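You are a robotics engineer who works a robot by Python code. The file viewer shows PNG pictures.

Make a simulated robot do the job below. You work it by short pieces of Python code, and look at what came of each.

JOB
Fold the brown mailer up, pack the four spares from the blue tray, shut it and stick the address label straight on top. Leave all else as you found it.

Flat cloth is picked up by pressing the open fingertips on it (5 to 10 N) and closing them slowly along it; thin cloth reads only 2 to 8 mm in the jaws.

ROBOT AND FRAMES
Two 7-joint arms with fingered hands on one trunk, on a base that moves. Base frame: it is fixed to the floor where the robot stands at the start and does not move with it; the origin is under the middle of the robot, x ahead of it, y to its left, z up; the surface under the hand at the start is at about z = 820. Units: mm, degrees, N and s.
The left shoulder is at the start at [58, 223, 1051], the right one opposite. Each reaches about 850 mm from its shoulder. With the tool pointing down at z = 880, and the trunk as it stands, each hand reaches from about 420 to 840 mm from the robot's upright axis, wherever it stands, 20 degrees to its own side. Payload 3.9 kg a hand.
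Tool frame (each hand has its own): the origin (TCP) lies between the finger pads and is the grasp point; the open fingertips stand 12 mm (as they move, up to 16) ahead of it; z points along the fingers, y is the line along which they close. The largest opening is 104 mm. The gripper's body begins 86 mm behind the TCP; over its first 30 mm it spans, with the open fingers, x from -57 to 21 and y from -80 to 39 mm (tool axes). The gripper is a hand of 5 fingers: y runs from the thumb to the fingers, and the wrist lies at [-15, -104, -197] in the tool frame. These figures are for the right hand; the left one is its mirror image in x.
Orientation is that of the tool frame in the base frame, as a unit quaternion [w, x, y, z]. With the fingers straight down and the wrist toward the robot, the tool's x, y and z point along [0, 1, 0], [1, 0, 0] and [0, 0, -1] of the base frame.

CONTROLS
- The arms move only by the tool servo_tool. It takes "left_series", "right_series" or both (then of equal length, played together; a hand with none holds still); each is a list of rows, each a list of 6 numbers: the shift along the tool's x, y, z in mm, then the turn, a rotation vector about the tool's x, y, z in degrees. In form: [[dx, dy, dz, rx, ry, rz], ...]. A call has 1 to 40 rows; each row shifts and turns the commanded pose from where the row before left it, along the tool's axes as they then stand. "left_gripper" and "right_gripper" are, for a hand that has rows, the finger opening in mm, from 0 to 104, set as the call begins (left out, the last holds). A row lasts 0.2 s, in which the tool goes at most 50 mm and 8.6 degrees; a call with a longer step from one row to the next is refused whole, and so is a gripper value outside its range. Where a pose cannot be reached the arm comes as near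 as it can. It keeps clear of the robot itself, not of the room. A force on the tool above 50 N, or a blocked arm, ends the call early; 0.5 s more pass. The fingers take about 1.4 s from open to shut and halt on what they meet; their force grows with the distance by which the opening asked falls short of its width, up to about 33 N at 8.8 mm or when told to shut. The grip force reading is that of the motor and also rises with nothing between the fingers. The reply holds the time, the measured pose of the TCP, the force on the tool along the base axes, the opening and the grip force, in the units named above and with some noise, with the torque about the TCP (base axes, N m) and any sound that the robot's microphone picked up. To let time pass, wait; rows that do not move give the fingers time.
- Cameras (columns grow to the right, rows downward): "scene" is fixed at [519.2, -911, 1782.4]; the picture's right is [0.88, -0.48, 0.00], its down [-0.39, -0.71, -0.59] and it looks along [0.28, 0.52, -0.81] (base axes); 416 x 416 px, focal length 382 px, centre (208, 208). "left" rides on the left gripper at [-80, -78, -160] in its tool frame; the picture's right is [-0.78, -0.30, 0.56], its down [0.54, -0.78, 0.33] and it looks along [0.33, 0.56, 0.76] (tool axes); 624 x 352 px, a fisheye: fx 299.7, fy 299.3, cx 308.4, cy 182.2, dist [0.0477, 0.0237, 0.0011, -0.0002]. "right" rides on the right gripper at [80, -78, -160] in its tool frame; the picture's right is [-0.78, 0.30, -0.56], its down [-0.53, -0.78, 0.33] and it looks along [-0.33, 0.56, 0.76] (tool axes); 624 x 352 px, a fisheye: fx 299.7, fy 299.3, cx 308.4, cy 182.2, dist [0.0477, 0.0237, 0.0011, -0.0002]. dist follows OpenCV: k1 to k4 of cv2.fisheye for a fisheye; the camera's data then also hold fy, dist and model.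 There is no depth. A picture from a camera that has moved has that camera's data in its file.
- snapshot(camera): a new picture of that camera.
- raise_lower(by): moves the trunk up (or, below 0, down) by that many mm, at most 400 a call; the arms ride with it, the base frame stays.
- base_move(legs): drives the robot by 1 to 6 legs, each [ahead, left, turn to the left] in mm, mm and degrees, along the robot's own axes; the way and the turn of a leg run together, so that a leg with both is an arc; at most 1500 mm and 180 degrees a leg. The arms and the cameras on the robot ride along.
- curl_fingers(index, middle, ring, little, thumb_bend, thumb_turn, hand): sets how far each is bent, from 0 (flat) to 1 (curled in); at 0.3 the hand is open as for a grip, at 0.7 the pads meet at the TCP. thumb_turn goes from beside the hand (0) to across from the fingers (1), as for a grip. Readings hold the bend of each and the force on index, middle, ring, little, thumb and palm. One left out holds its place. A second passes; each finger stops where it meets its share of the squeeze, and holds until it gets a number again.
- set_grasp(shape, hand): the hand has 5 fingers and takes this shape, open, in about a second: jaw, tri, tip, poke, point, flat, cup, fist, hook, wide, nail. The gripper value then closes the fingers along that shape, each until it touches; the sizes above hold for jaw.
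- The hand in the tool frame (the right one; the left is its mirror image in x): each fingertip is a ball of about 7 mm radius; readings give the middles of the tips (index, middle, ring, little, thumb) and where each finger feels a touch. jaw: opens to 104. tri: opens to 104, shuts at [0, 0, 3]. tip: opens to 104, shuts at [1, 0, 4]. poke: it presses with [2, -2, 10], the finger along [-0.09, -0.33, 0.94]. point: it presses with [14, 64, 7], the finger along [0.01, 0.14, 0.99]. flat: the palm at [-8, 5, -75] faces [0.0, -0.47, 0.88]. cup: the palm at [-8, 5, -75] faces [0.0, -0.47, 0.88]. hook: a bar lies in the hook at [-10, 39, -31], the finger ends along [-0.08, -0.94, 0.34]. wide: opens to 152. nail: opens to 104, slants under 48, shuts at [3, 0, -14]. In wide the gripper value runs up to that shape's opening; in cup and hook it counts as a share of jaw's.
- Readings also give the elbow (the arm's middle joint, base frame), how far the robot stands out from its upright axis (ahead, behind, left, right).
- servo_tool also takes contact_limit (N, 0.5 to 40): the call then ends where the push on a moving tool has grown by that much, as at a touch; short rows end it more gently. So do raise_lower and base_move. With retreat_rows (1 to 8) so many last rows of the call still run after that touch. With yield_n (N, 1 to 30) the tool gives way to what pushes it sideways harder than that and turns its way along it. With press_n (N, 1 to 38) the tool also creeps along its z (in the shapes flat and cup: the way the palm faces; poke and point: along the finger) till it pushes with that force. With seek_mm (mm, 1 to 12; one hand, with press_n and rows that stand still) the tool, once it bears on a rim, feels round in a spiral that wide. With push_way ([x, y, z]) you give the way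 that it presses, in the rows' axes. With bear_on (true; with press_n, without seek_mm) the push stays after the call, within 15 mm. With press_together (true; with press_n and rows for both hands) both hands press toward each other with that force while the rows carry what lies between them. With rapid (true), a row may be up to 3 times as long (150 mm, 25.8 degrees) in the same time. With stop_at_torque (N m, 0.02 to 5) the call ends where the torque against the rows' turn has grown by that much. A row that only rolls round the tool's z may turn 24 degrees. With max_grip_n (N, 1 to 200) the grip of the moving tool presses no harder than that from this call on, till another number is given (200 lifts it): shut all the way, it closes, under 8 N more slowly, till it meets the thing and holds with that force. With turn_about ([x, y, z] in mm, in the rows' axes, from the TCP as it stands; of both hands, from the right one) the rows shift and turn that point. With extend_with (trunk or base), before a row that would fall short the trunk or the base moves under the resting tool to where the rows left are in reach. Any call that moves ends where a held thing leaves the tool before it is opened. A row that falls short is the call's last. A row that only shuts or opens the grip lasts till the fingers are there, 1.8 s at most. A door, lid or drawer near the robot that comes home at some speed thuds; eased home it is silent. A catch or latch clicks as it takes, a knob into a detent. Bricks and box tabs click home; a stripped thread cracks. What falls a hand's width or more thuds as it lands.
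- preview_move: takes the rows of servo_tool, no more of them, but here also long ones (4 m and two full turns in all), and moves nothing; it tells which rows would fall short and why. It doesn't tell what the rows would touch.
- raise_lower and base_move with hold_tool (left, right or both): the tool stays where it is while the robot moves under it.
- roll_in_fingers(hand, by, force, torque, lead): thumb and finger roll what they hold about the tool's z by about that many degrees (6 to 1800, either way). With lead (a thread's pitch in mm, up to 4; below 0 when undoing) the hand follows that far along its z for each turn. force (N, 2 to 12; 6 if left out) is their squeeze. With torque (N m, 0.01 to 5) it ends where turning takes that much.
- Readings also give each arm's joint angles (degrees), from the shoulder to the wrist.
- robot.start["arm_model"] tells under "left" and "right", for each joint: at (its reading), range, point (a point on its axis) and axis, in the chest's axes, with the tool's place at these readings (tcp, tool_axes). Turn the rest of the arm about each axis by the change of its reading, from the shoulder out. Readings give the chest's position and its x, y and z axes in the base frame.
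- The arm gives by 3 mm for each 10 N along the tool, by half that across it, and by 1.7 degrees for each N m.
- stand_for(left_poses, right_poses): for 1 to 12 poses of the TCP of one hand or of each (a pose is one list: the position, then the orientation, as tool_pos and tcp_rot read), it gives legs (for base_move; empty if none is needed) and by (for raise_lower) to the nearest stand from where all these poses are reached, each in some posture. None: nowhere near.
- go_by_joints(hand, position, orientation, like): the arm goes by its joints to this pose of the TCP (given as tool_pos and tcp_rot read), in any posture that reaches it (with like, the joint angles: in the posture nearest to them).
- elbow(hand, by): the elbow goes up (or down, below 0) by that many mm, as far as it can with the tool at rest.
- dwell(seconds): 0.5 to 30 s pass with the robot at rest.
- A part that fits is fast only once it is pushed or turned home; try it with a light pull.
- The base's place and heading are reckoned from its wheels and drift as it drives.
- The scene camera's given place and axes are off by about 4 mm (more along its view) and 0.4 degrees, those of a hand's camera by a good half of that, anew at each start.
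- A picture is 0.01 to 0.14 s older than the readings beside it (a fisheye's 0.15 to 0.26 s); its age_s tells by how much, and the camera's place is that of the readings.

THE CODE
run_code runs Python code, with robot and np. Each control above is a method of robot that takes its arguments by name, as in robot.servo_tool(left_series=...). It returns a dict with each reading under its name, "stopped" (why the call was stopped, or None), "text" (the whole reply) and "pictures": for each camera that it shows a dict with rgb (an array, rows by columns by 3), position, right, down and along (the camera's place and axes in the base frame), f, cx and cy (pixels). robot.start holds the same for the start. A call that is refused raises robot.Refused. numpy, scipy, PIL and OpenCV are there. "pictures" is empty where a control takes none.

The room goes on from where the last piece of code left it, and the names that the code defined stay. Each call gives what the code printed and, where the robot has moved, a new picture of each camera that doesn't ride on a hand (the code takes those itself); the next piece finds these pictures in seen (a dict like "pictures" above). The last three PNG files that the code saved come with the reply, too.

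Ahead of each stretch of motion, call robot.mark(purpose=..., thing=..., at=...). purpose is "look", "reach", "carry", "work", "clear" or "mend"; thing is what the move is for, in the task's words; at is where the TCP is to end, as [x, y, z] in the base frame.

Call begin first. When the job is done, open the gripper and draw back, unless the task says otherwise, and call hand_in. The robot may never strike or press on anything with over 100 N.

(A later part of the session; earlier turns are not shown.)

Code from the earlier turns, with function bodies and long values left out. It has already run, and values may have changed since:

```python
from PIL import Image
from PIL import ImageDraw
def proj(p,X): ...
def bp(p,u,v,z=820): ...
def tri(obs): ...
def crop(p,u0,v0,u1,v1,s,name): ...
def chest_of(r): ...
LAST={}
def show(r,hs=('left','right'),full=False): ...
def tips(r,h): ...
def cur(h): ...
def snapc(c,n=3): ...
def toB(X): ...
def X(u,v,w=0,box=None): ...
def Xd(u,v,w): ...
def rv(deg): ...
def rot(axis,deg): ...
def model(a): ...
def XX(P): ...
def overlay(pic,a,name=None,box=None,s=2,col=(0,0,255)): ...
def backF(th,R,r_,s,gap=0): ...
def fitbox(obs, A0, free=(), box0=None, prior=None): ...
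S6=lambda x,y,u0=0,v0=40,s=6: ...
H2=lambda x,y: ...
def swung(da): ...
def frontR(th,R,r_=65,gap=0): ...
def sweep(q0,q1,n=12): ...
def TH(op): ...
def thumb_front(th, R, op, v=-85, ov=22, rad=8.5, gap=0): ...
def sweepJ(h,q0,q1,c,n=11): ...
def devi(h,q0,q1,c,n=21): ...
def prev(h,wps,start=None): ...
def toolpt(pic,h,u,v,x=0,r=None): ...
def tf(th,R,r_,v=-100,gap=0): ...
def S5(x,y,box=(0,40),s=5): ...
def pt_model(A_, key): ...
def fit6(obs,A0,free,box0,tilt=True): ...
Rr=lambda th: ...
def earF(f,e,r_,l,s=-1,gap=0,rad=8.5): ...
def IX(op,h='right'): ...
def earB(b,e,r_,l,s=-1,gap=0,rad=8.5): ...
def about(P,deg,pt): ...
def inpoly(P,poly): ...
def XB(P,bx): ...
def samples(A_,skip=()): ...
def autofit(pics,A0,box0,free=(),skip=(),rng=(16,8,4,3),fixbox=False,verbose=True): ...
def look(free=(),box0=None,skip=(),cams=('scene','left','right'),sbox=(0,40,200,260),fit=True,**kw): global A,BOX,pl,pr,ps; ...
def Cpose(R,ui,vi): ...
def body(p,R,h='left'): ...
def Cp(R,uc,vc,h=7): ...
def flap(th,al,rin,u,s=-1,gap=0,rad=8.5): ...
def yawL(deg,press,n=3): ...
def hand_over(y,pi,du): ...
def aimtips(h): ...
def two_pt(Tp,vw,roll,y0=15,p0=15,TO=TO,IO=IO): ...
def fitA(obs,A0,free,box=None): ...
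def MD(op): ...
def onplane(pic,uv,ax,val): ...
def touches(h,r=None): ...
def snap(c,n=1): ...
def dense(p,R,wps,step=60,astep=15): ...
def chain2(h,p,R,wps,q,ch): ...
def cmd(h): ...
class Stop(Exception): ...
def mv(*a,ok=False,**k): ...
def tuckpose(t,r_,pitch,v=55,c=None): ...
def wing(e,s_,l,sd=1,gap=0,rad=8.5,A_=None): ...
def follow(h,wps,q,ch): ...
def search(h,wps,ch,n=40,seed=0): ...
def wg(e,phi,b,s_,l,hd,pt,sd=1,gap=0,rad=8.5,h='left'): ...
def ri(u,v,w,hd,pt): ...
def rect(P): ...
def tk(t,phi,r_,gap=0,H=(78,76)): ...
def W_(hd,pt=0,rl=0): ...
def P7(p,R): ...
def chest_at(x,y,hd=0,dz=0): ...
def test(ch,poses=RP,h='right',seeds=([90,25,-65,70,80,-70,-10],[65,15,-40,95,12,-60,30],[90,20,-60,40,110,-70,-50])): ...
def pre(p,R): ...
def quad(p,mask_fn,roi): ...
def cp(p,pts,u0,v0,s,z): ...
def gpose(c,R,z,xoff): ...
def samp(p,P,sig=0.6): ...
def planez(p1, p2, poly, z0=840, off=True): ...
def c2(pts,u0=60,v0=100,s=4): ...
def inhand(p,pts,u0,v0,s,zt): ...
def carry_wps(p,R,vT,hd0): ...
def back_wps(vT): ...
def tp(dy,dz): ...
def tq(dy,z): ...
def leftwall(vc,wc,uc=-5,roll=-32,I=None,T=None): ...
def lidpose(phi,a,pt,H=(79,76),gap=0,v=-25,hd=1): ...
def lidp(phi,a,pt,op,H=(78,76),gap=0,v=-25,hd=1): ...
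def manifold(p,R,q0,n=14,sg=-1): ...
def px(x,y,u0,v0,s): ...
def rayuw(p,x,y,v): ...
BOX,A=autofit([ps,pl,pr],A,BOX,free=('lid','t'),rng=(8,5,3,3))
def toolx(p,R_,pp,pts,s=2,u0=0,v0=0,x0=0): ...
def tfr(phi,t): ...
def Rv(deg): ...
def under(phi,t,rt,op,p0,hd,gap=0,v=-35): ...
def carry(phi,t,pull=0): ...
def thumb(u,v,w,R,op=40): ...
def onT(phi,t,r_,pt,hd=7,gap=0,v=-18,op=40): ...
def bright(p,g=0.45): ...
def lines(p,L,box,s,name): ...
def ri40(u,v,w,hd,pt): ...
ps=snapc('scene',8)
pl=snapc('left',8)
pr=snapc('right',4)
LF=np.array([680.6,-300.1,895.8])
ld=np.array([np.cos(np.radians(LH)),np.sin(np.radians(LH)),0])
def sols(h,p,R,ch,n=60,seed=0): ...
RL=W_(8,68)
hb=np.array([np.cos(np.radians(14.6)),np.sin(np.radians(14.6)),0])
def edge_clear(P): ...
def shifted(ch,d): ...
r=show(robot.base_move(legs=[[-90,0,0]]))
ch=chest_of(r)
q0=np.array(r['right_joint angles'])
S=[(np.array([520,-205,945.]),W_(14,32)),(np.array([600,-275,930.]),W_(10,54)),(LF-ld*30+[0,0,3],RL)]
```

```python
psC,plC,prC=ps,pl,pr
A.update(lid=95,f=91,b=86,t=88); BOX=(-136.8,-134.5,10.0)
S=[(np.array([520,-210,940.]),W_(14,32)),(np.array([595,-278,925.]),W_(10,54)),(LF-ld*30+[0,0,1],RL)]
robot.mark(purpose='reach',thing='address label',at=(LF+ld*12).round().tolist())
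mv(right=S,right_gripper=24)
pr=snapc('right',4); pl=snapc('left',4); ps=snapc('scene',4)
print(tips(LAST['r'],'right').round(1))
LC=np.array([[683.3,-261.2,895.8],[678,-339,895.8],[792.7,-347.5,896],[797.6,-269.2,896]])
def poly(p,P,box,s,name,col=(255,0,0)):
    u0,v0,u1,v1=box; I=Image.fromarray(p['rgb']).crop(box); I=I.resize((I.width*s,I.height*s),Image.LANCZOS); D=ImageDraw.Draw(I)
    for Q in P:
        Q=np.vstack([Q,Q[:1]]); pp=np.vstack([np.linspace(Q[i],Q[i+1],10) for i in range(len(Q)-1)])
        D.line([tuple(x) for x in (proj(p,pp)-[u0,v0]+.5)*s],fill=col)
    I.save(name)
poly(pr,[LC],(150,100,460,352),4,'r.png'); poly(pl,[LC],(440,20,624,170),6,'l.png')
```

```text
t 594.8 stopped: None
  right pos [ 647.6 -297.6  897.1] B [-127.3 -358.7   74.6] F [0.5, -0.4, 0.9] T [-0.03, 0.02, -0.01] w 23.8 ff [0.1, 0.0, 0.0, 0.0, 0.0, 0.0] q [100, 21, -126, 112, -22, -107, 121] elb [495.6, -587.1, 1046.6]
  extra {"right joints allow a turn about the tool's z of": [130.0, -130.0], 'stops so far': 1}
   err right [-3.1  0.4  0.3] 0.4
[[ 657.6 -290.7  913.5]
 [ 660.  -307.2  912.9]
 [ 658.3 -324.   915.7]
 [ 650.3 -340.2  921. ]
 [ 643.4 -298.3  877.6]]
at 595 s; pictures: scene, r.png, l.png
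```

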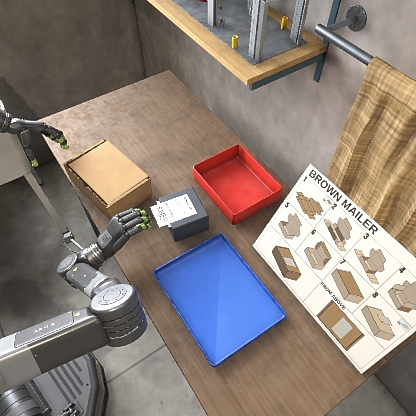

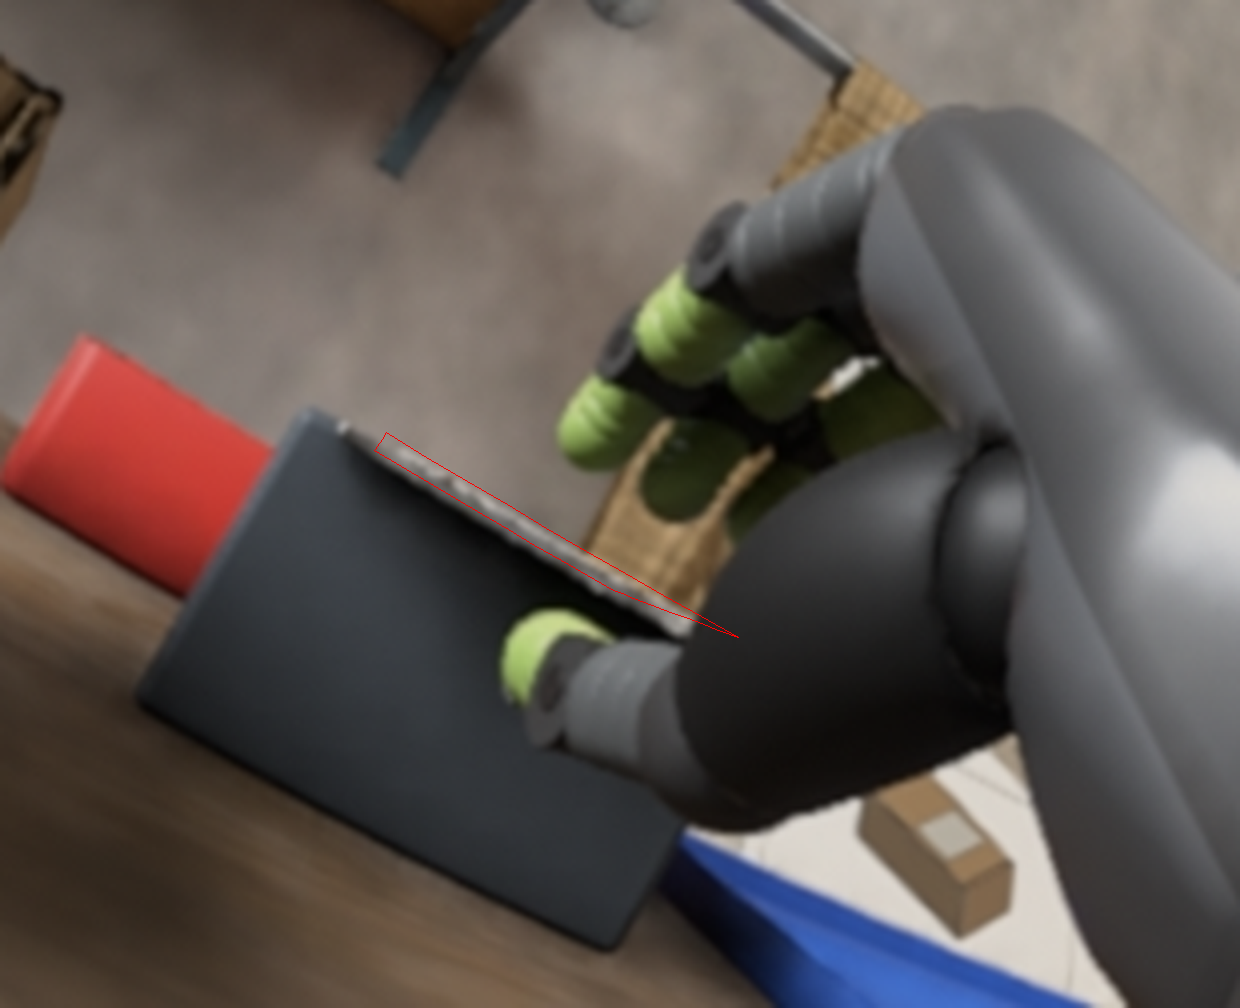

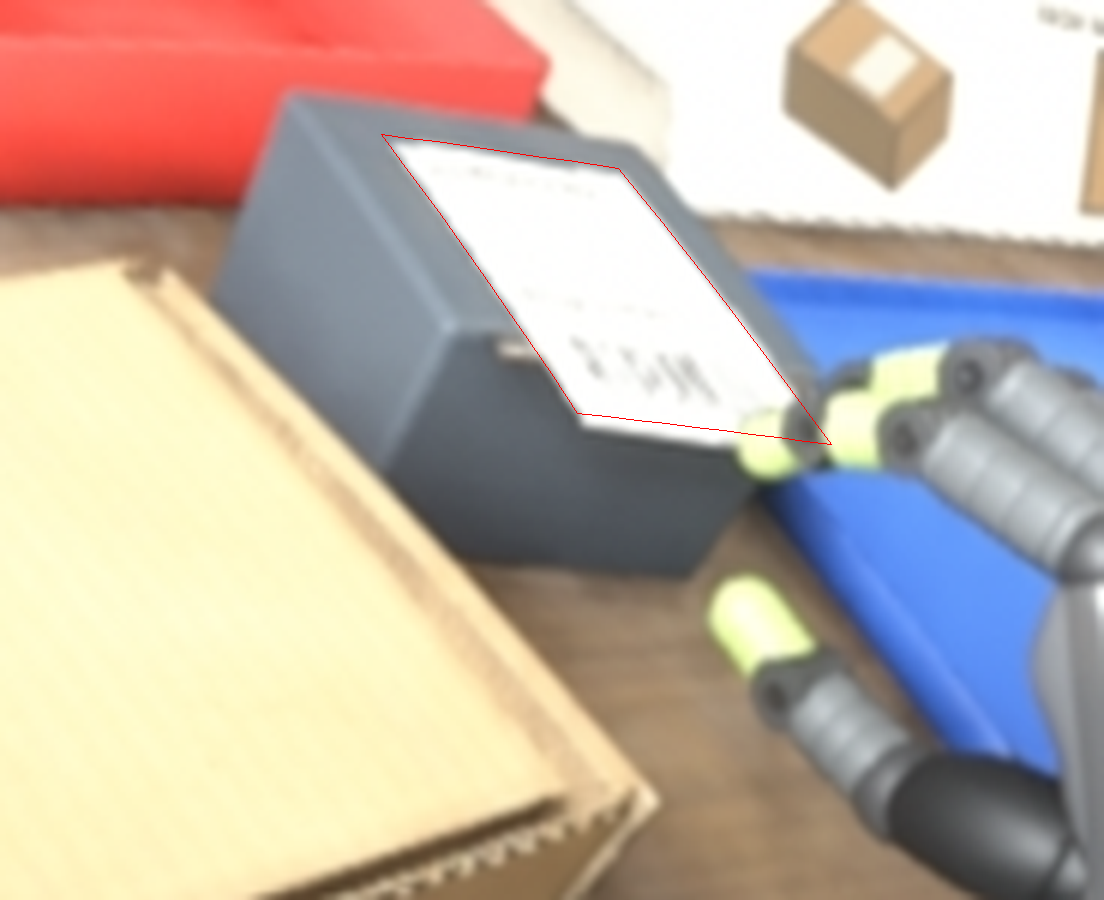

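```python
RL=W_(6,68); G=np.array([*(LF+ld*11)[:2],895.6])
robot.mark(purpose='reach',thing='address label',at=G.round().tolist())
mv(right=[(G-ld*12,RL,2),(G,RL,2)],start={'right':cmd('right')})
print(tips(LAST['r'],'right').round(1),touches('right'))
pr=snapc('right',3); pl=snapc('left',3)
LC[:,2]=893.8
poly(pr,[LC],(150,100,460,352),4,'r.png'); poly(pl,[LC],(440,20,624,170),6,'l.png')
```

```text
cmd offset right [1.7 0.2 0.1 0.  0.2 0.5]
t 596.4 stopped: None
  right pos [ 691.7 -301.4  893.7] B [ -83.7 -366.4   71.2] F [-0.1, -0.1, -0.2] T [0.01, -0.01, 0.0] w 23.8 ff [0.1, 0.0, 0.0, 0.0, 0.1, 0.1] q [95, 24, -118, 104, -25, -100, 117] elb [491.4, -605.3, 1019.4]
  extra {"right joints allow a turn about the tool's z of": [140.0, -120.0], 'stops so far': 1}
   err right [ 0.1 -0.5 -1.9] 0.5
[[ 702.1 -295.1  910.1]
 [ 703.6 -311.7  909.4]
 [ 701.2 -328.4  912.1]
 [ 692.4 -344.2  917.4]
 [ 687.4 -301.7  874.2]] []
at 596 s; pictures: scene, r.png, l.png
```

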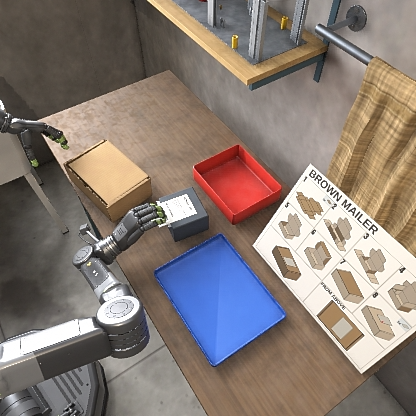

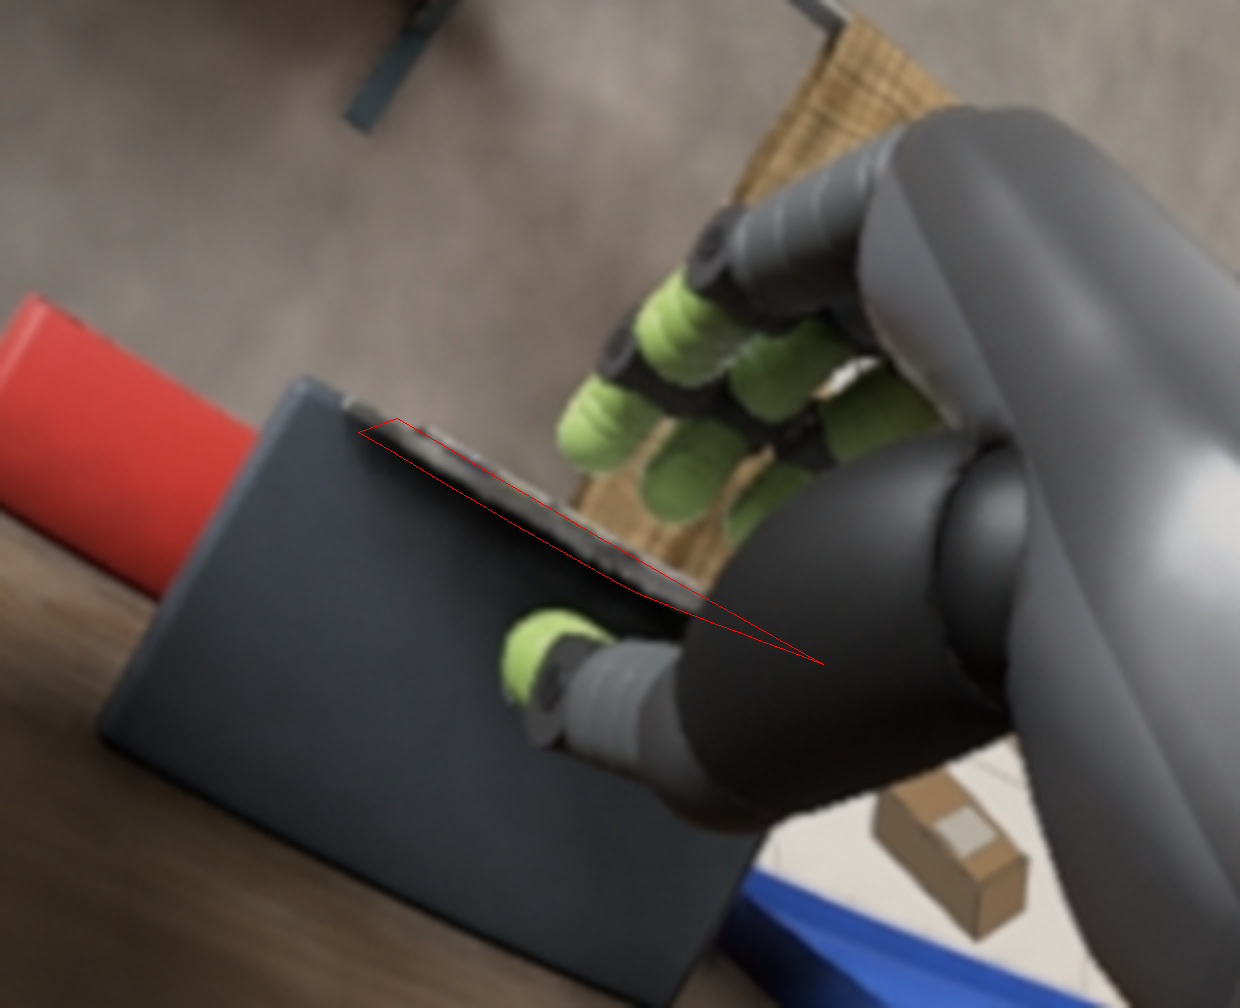

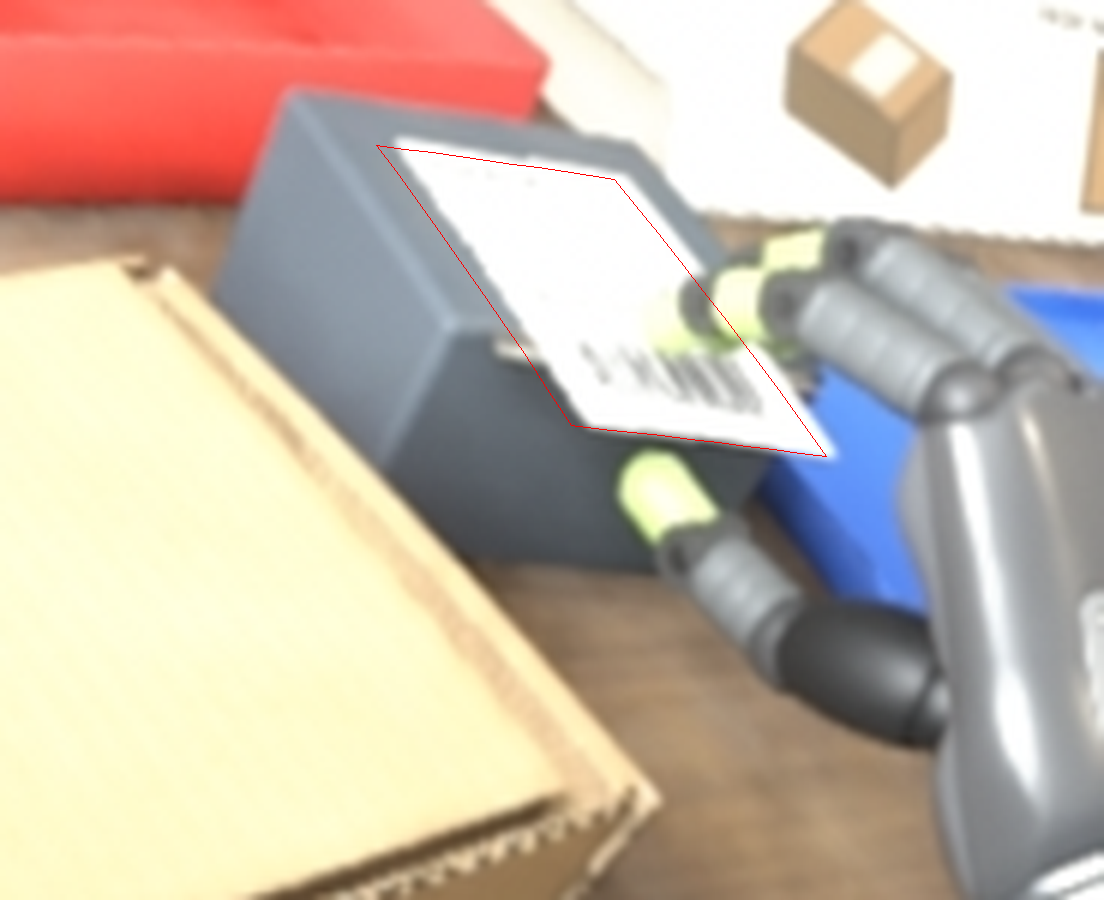

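```python
p_,R_=cur('right')
mv(right=[(p_+[0,-1,3],R_,1),(p_+[0,-1,3],R_,4)],right_gripper=0,max_grip_n=12,ok=True)
print(tips(LAST['r'],'right').round(1),LAST['r'].get('right_touch'),LAST['r'].get('right_grip_force'))
pr=snapc('right',3); pl=snapc('left',3)
poly(pr,[LC],(150,100,460,352),4,'r.png'); poly(pl,[LC],(440,20,624,170),6,'l.png')
```

```text
t 597.9 stopped: None
  right pos [ 691.9 -303.6  897.9] B [ -83.7 -368.6   75.4] F [0.9, -0.5, 2.3] T [-0.12, -0.06, 0.01] w 0.0 ff [4.8, 2.9, 3.3, 0.0, 7.2, 0.1] q [95, 24, -118, 104, -24, -100, 116] elb [494.2, -603.9, 1019.3]
  extra {'left_mean force': [0.23, -0.02, -0.1], 'right_mean force': [0.04, -0.29, 0.65], 'right_touch': [[5.4, 1.3, 4.9], [-11.2, 2.1, 4.6], [-28.3, -0.1, 1.9], None, [0.2, -0.5, 0.6]], "right joints allow a turn about the tool's z of": [140.0, -120.0], 'stops so far': 1}
   err right [ 0.2 -1.2  1.2] 0.3
[[ 697.8 -297.3  902.9]
 [ 699.8 -314.   903. ]
 [ 697.5 -330.7  902.1]
 [ 686.6 -347.6  905.9]
 [ 692.6 -303.2  892.2]] [[5.4, 1.3, 4.9], [-11.2, 2.1, 4.6], [-28.3, -0.1, 1.9], None, [0.2, -0.5, 0.6]] None
at 598 s; pictures: scene, r.png, l.png
```

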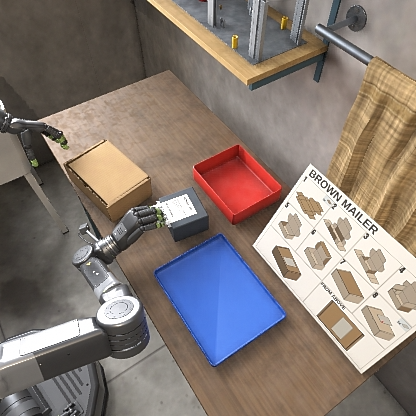

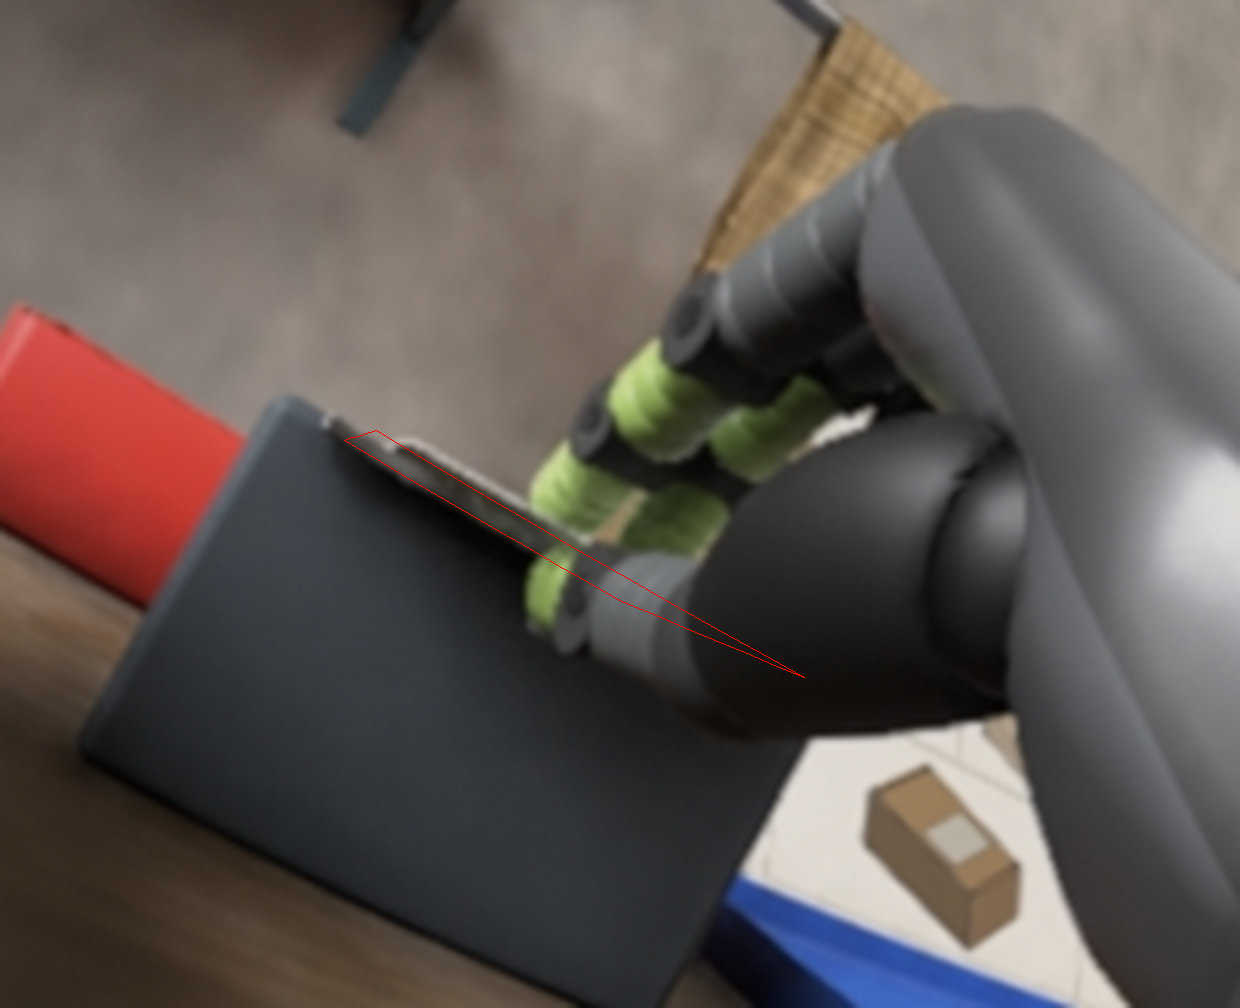

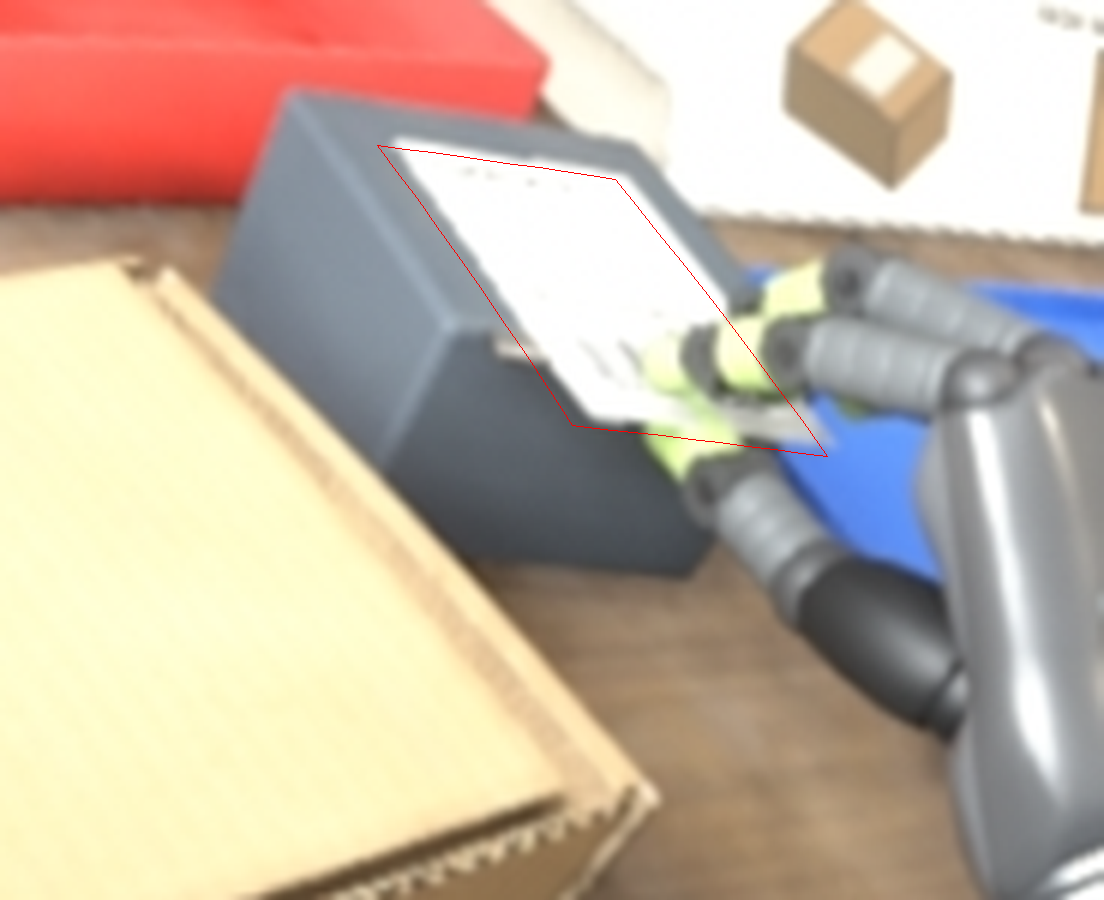

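```python
p_,R_=cur('right'); G0=(p_.copy(),R_.copy())
tgt=p_+ld*6+[0,0,24]
robot.mark(purpose='carry',thing='address label, off the dispenser',at=tgt.round().tolist())
mv(right=[(tgt,R_,4)],contact_limit=6,ok=True)
print(LAST['r'].get('right_touch'))
pr=snapc('right',3); pl=snapc('left',3); ps=snapc('scene',4)
poly(pr,[LC],(150,100,460,352),4,'r.png'); poly(pl,[LC],(440,0,624,150),6,'l.png'); poly(ps,[LC],(120,170,220,255),10,'s.png')
```

```text
t 599.3 stopped: None
  right pos [ 697.7 -303.   921.7] B [ -77.9 -368.5   99.2] F [0.9, -0.2, 0.6] T [-0.01, -0.02, -0.04] w 0.0 ff [6.2, 3.2, 0.1, 0.1, 9.8, 0.1] q [97, 26, -116, 106, -23, -98, 114] elb [492.4, -611.4, 1028.3]
  extra {'right_touch': [[6.1, 2.8, 4.3], [-9.7, 0.6, 2.9], None, None, [0.4, 0.8, 3.3]], "right joints allow a turn about the tool's z of": [150.0, -110.0], 'stops so far': 1}
   err right [-0.2  1.  -0.2] 0.3
[[6.1, 2.8, 4.3], [-9.7, 0.6, 2.9], None, None, [0.4, 0.8, 3.3]]
at 599 s; pictures: scene, r.png, l.png, s.png
```

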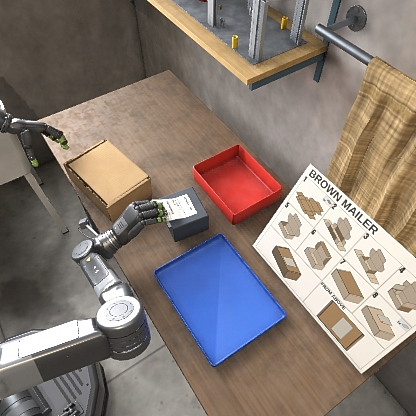

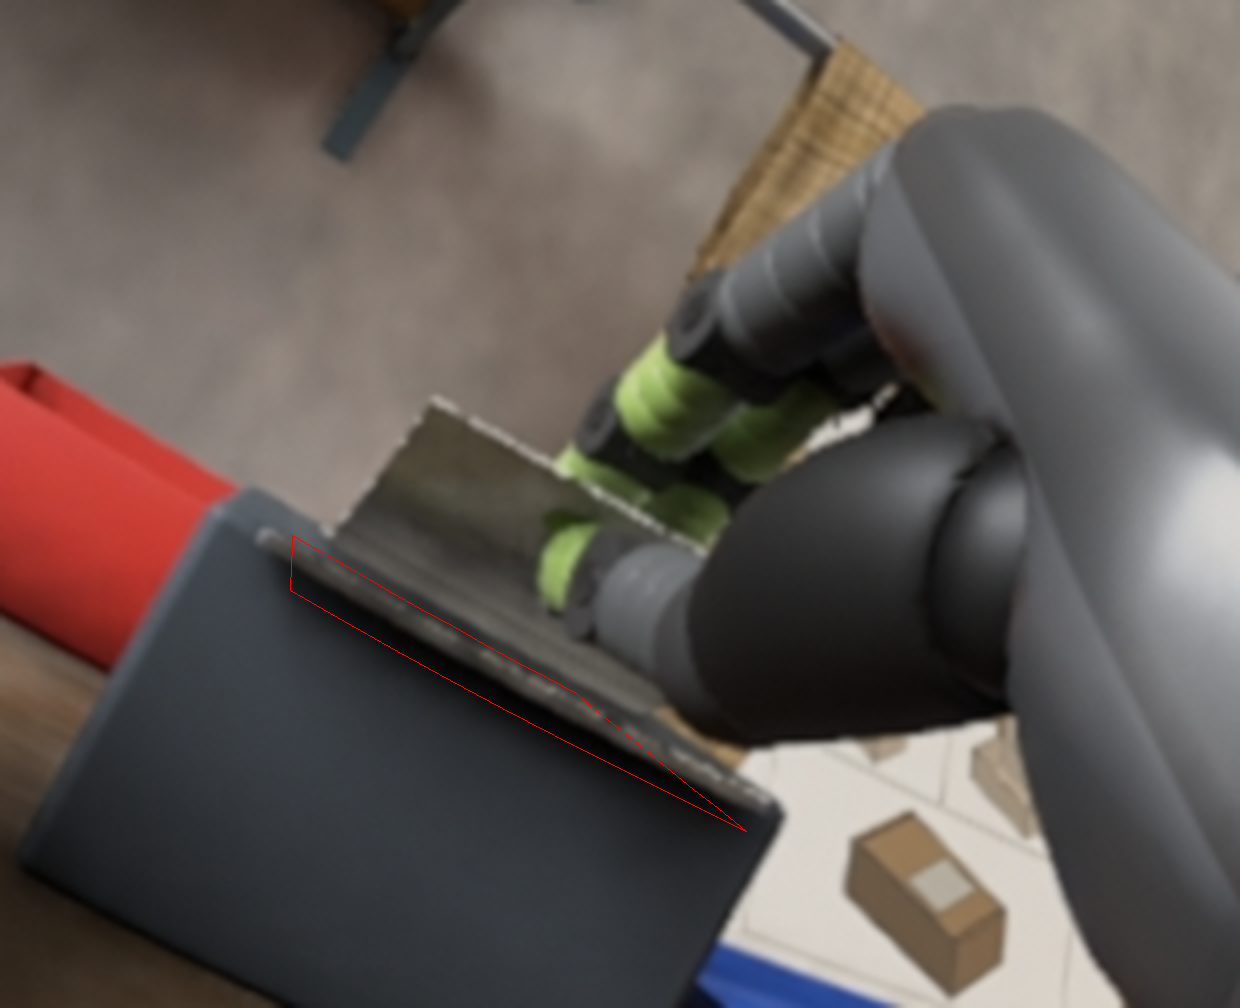

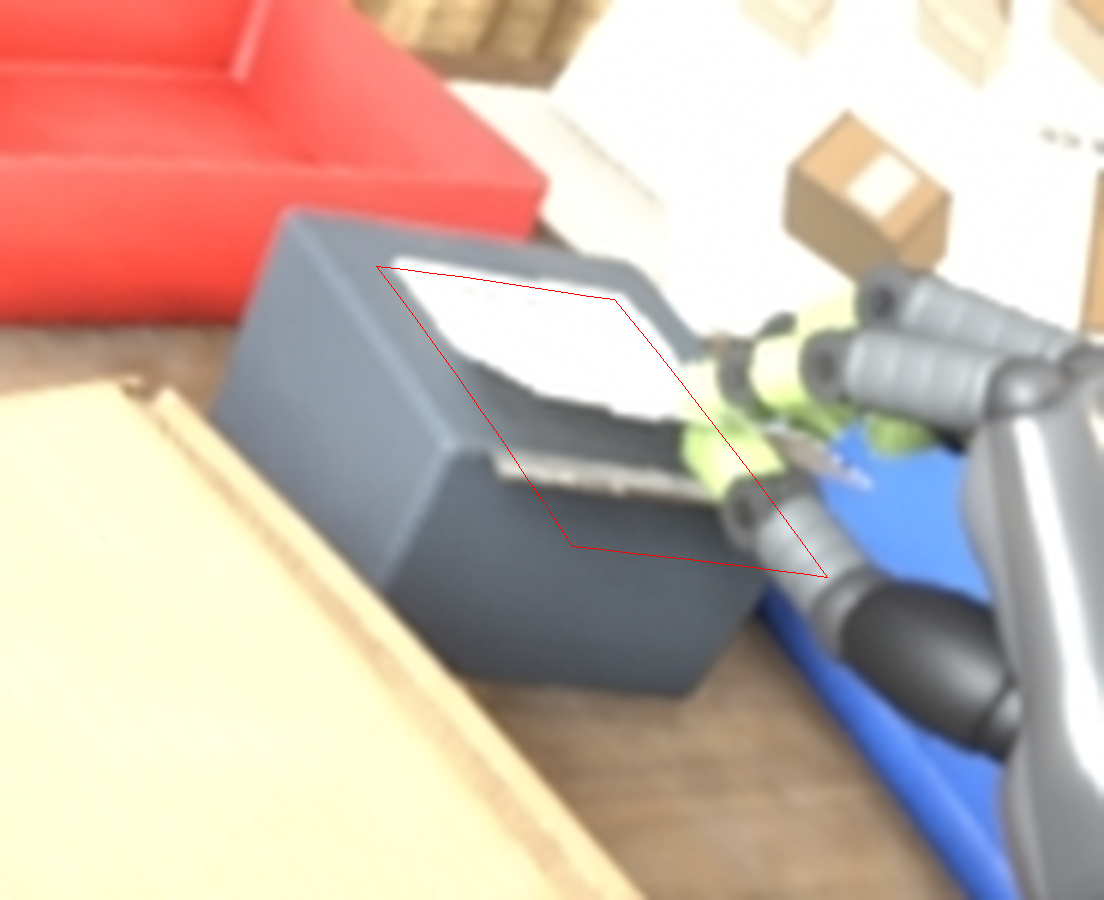

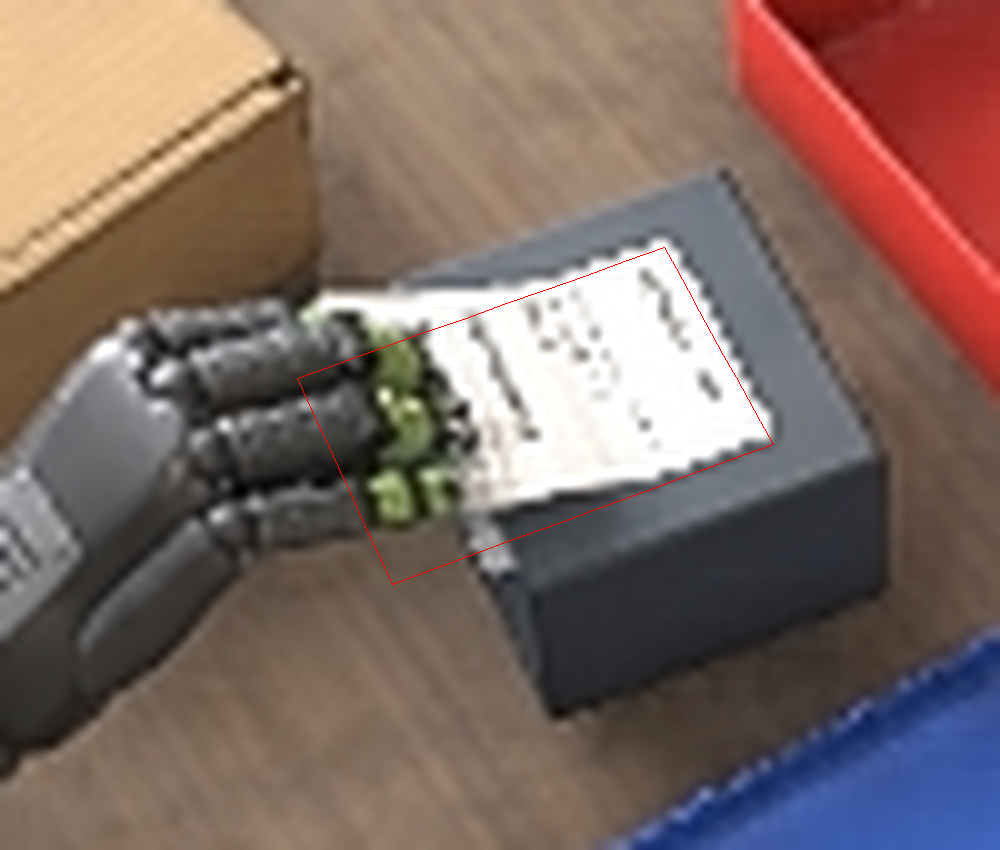

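```python
p_,R_=cur('right')
tgt=p_+ld*8+[0,0,50]
robot.mark(purpose='carry',thing='address label, off the dispenser',at=tgt.round().tolist())
mv(right=[(p_+ld*6+[0,0,24],R_,2),(tgt,R_,2)],contact_limit=6,ok=True)
print(LAST['r'].get('right_touch'))
pr=snapc('right',3); pl=snapc('left',3); ps=snapc('scene',4)
poly(pr,[LC],(150,100,460,352),4,'r.png'); poly(pl,[LC],(440,0,624,150),6,'l.png'); poly(ps,[LC],(120,160,220,245),10,'s.png')
```

```text
t 601.7 stopped: None
  right pos [ 702.9 -304.8  972. ] B [ -72.9 -370.8  149.5] F [-0.4, -0.2, 0.2] T [0.0, 0.01, -0.04] w 0.0 ff [6.5, 3.5, 0.0, 0.1, 9.9, 0.1] q [103, 28, -114, 108, -18, -95, 112] elb [489.6, -622.9, 1064.5]
  extra {'right_touch': [[6.7, 2.3, 3.7], [-10.7, 1.3, 2.4], None, None, [0.0, 0.4, 2.5]], "right joints allow a turn about the tool's z of": [140.0, -100.0], 'stops so far': 1}
   err right [-2.8 -1.2  0.3] 0.0
[[6.7, 2.3, 3.7], [-10.7, 1.3, 2.4], None, None, [0.0, 0.4, 2.5]]
at 602 s; pictures: scene, r.png, l.png, s.png
```

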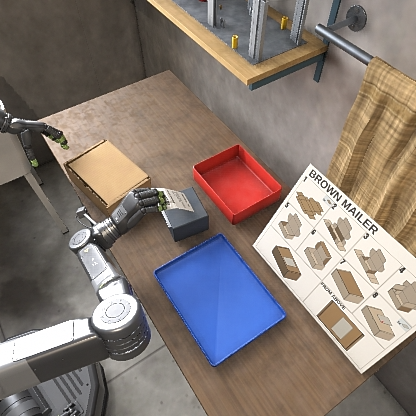

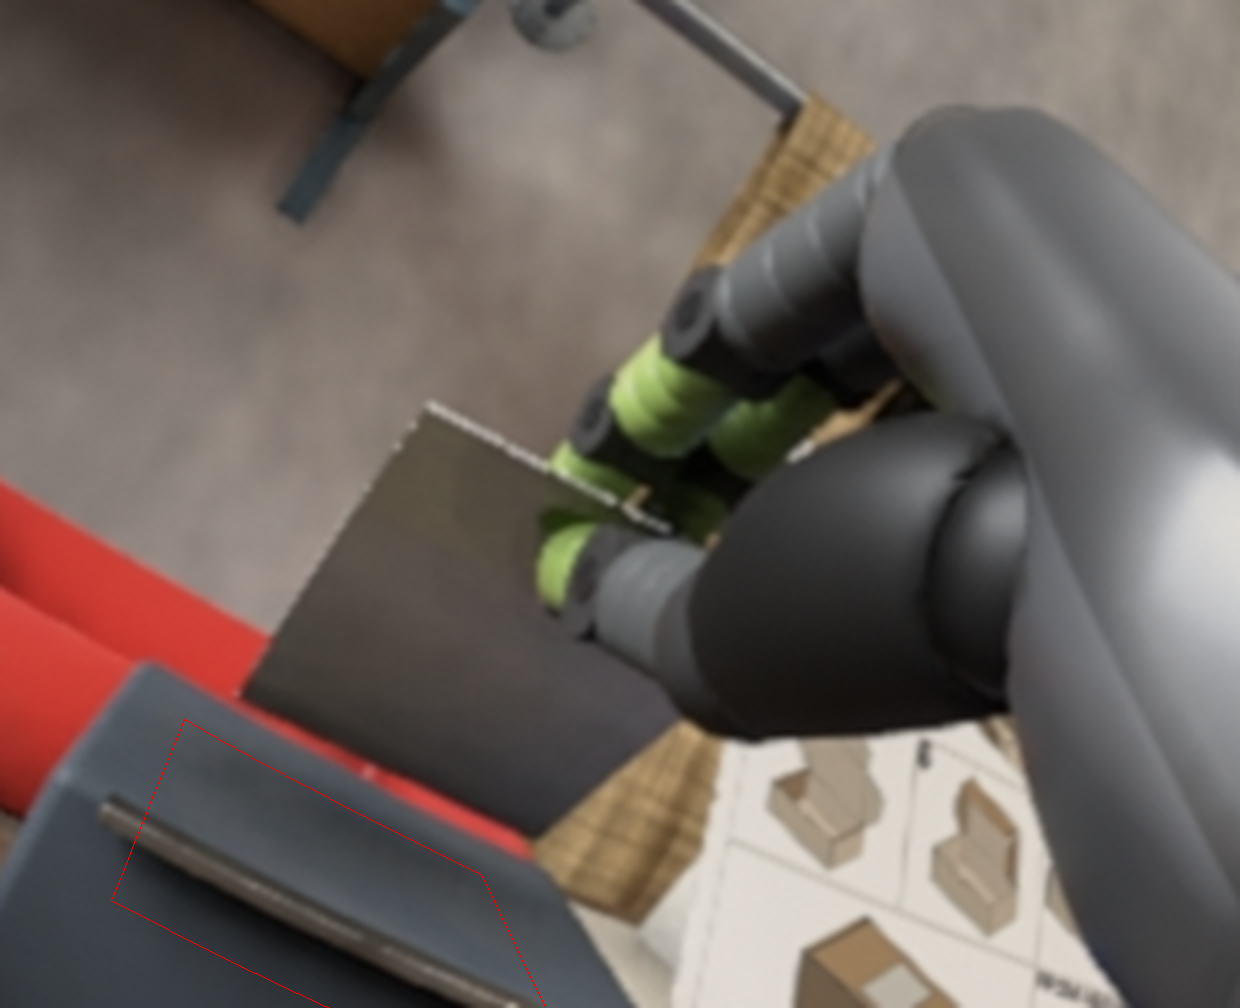

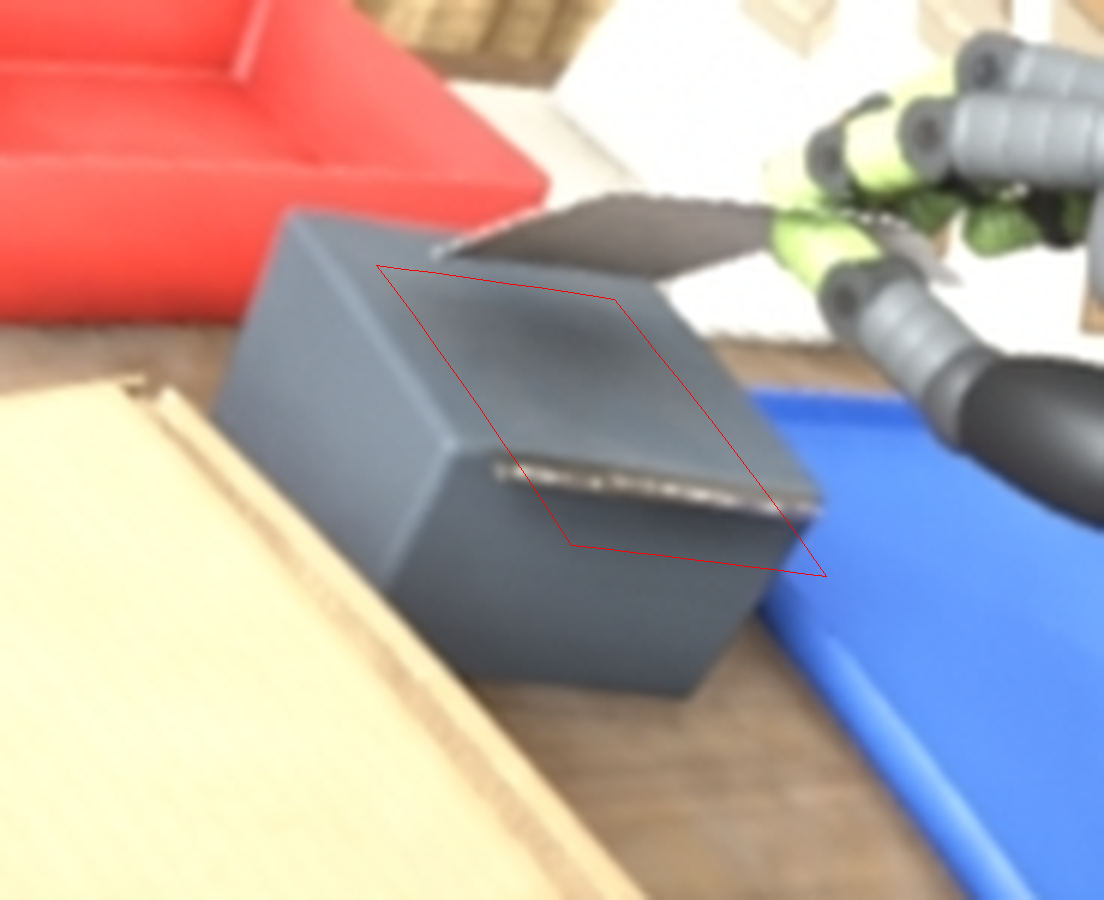

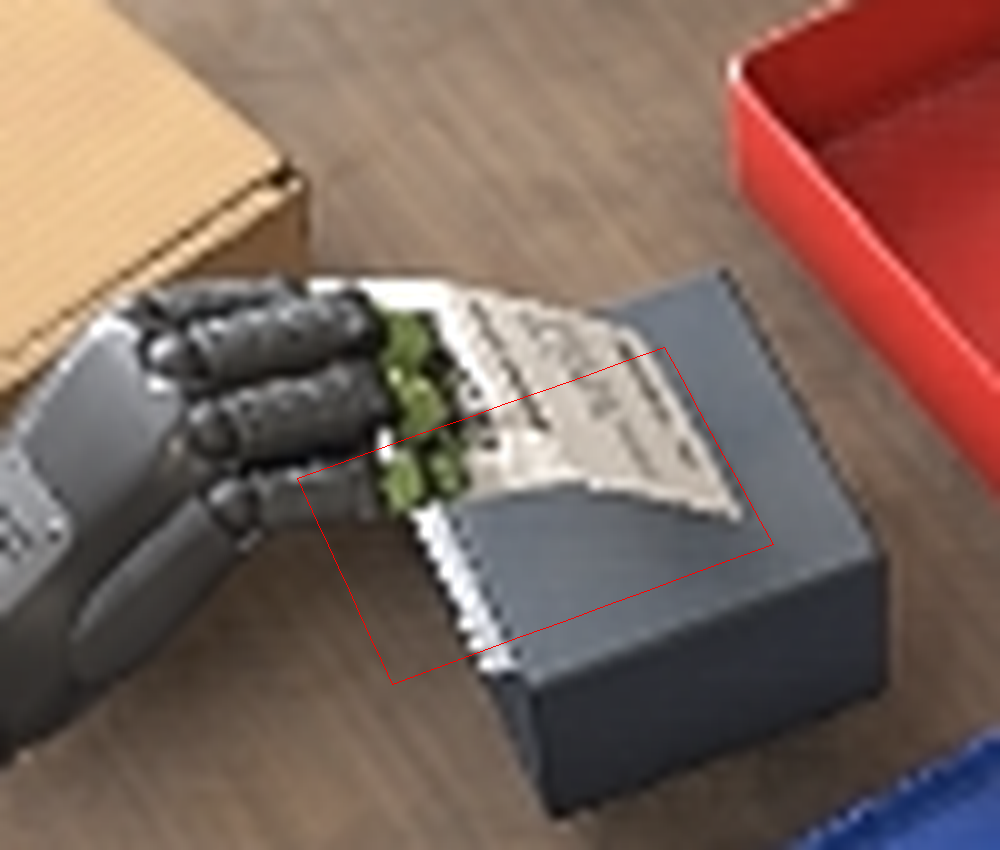

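```python
fr=lambda x,y:(pr,150+x/4-.5,100+y/4-.5); fl=lambda x,y:(pl,440+x/6-.5,y/6-.5); fs=lambda x,y:(ps,120+x/10-.5,160+y/10-.5)
BLc=tri([fr(242,693),fl(435,255),fs(630,330)]); BRc=tri([fr(540,838),fl(660,283),fs(742,520)]); FLc=tri([fr(428,402),fs(305,283)])
p_,R_=cur('right')
for n,c in (('BL',BLc),('BR',BRc),('FL',FLc)): print(n,c[0].round(1),c[1],'rel',(c[0]-p_).round(1),'tool',(R_.T@(c[0]-p_)).round(1))
e=BLc[0]-BRc[0]; print('far edge',e.round(1),np.linalg.norm(e),np.degrees(np.arctan2(e[1],e[0]))-90)
crop(plC,270,50,570,270,4,'a.png'); crop(psC,55,130,165,230,10,'b.png'); crop(prC,130,0,400,200,4,'c.png')
```

```text
BL [ 784.5 -273.6  908.7] [array([-2.1, -1.7]), array([-0.1, -1.7]), array([-0.1,  1.3])] rel [ 81.6  31.2 -63.3] tool [ 23.  -27.2 101.8]
BR [ 781.9 -348.8  909.5] [array([-2.6, -0.6]), array([ 0.5, -1.5]), array([-0.2,  1. ])] rel [ 79.  -44.  -62.5] tool [-51.5 -29.9  92.3]
FL [ 695.7 -265.   976.8] [array([-1.1, -3. ]), array([0.2, 0.7])] rel [-7.2 39.8  4.8] tool [40.4  3.  -4.9]
far edge [ 2.6 75.1 -0.8] 75.18057109945313 -1.9830408437276503
at 602 s; pictures: a.png, b.png, c.png
```

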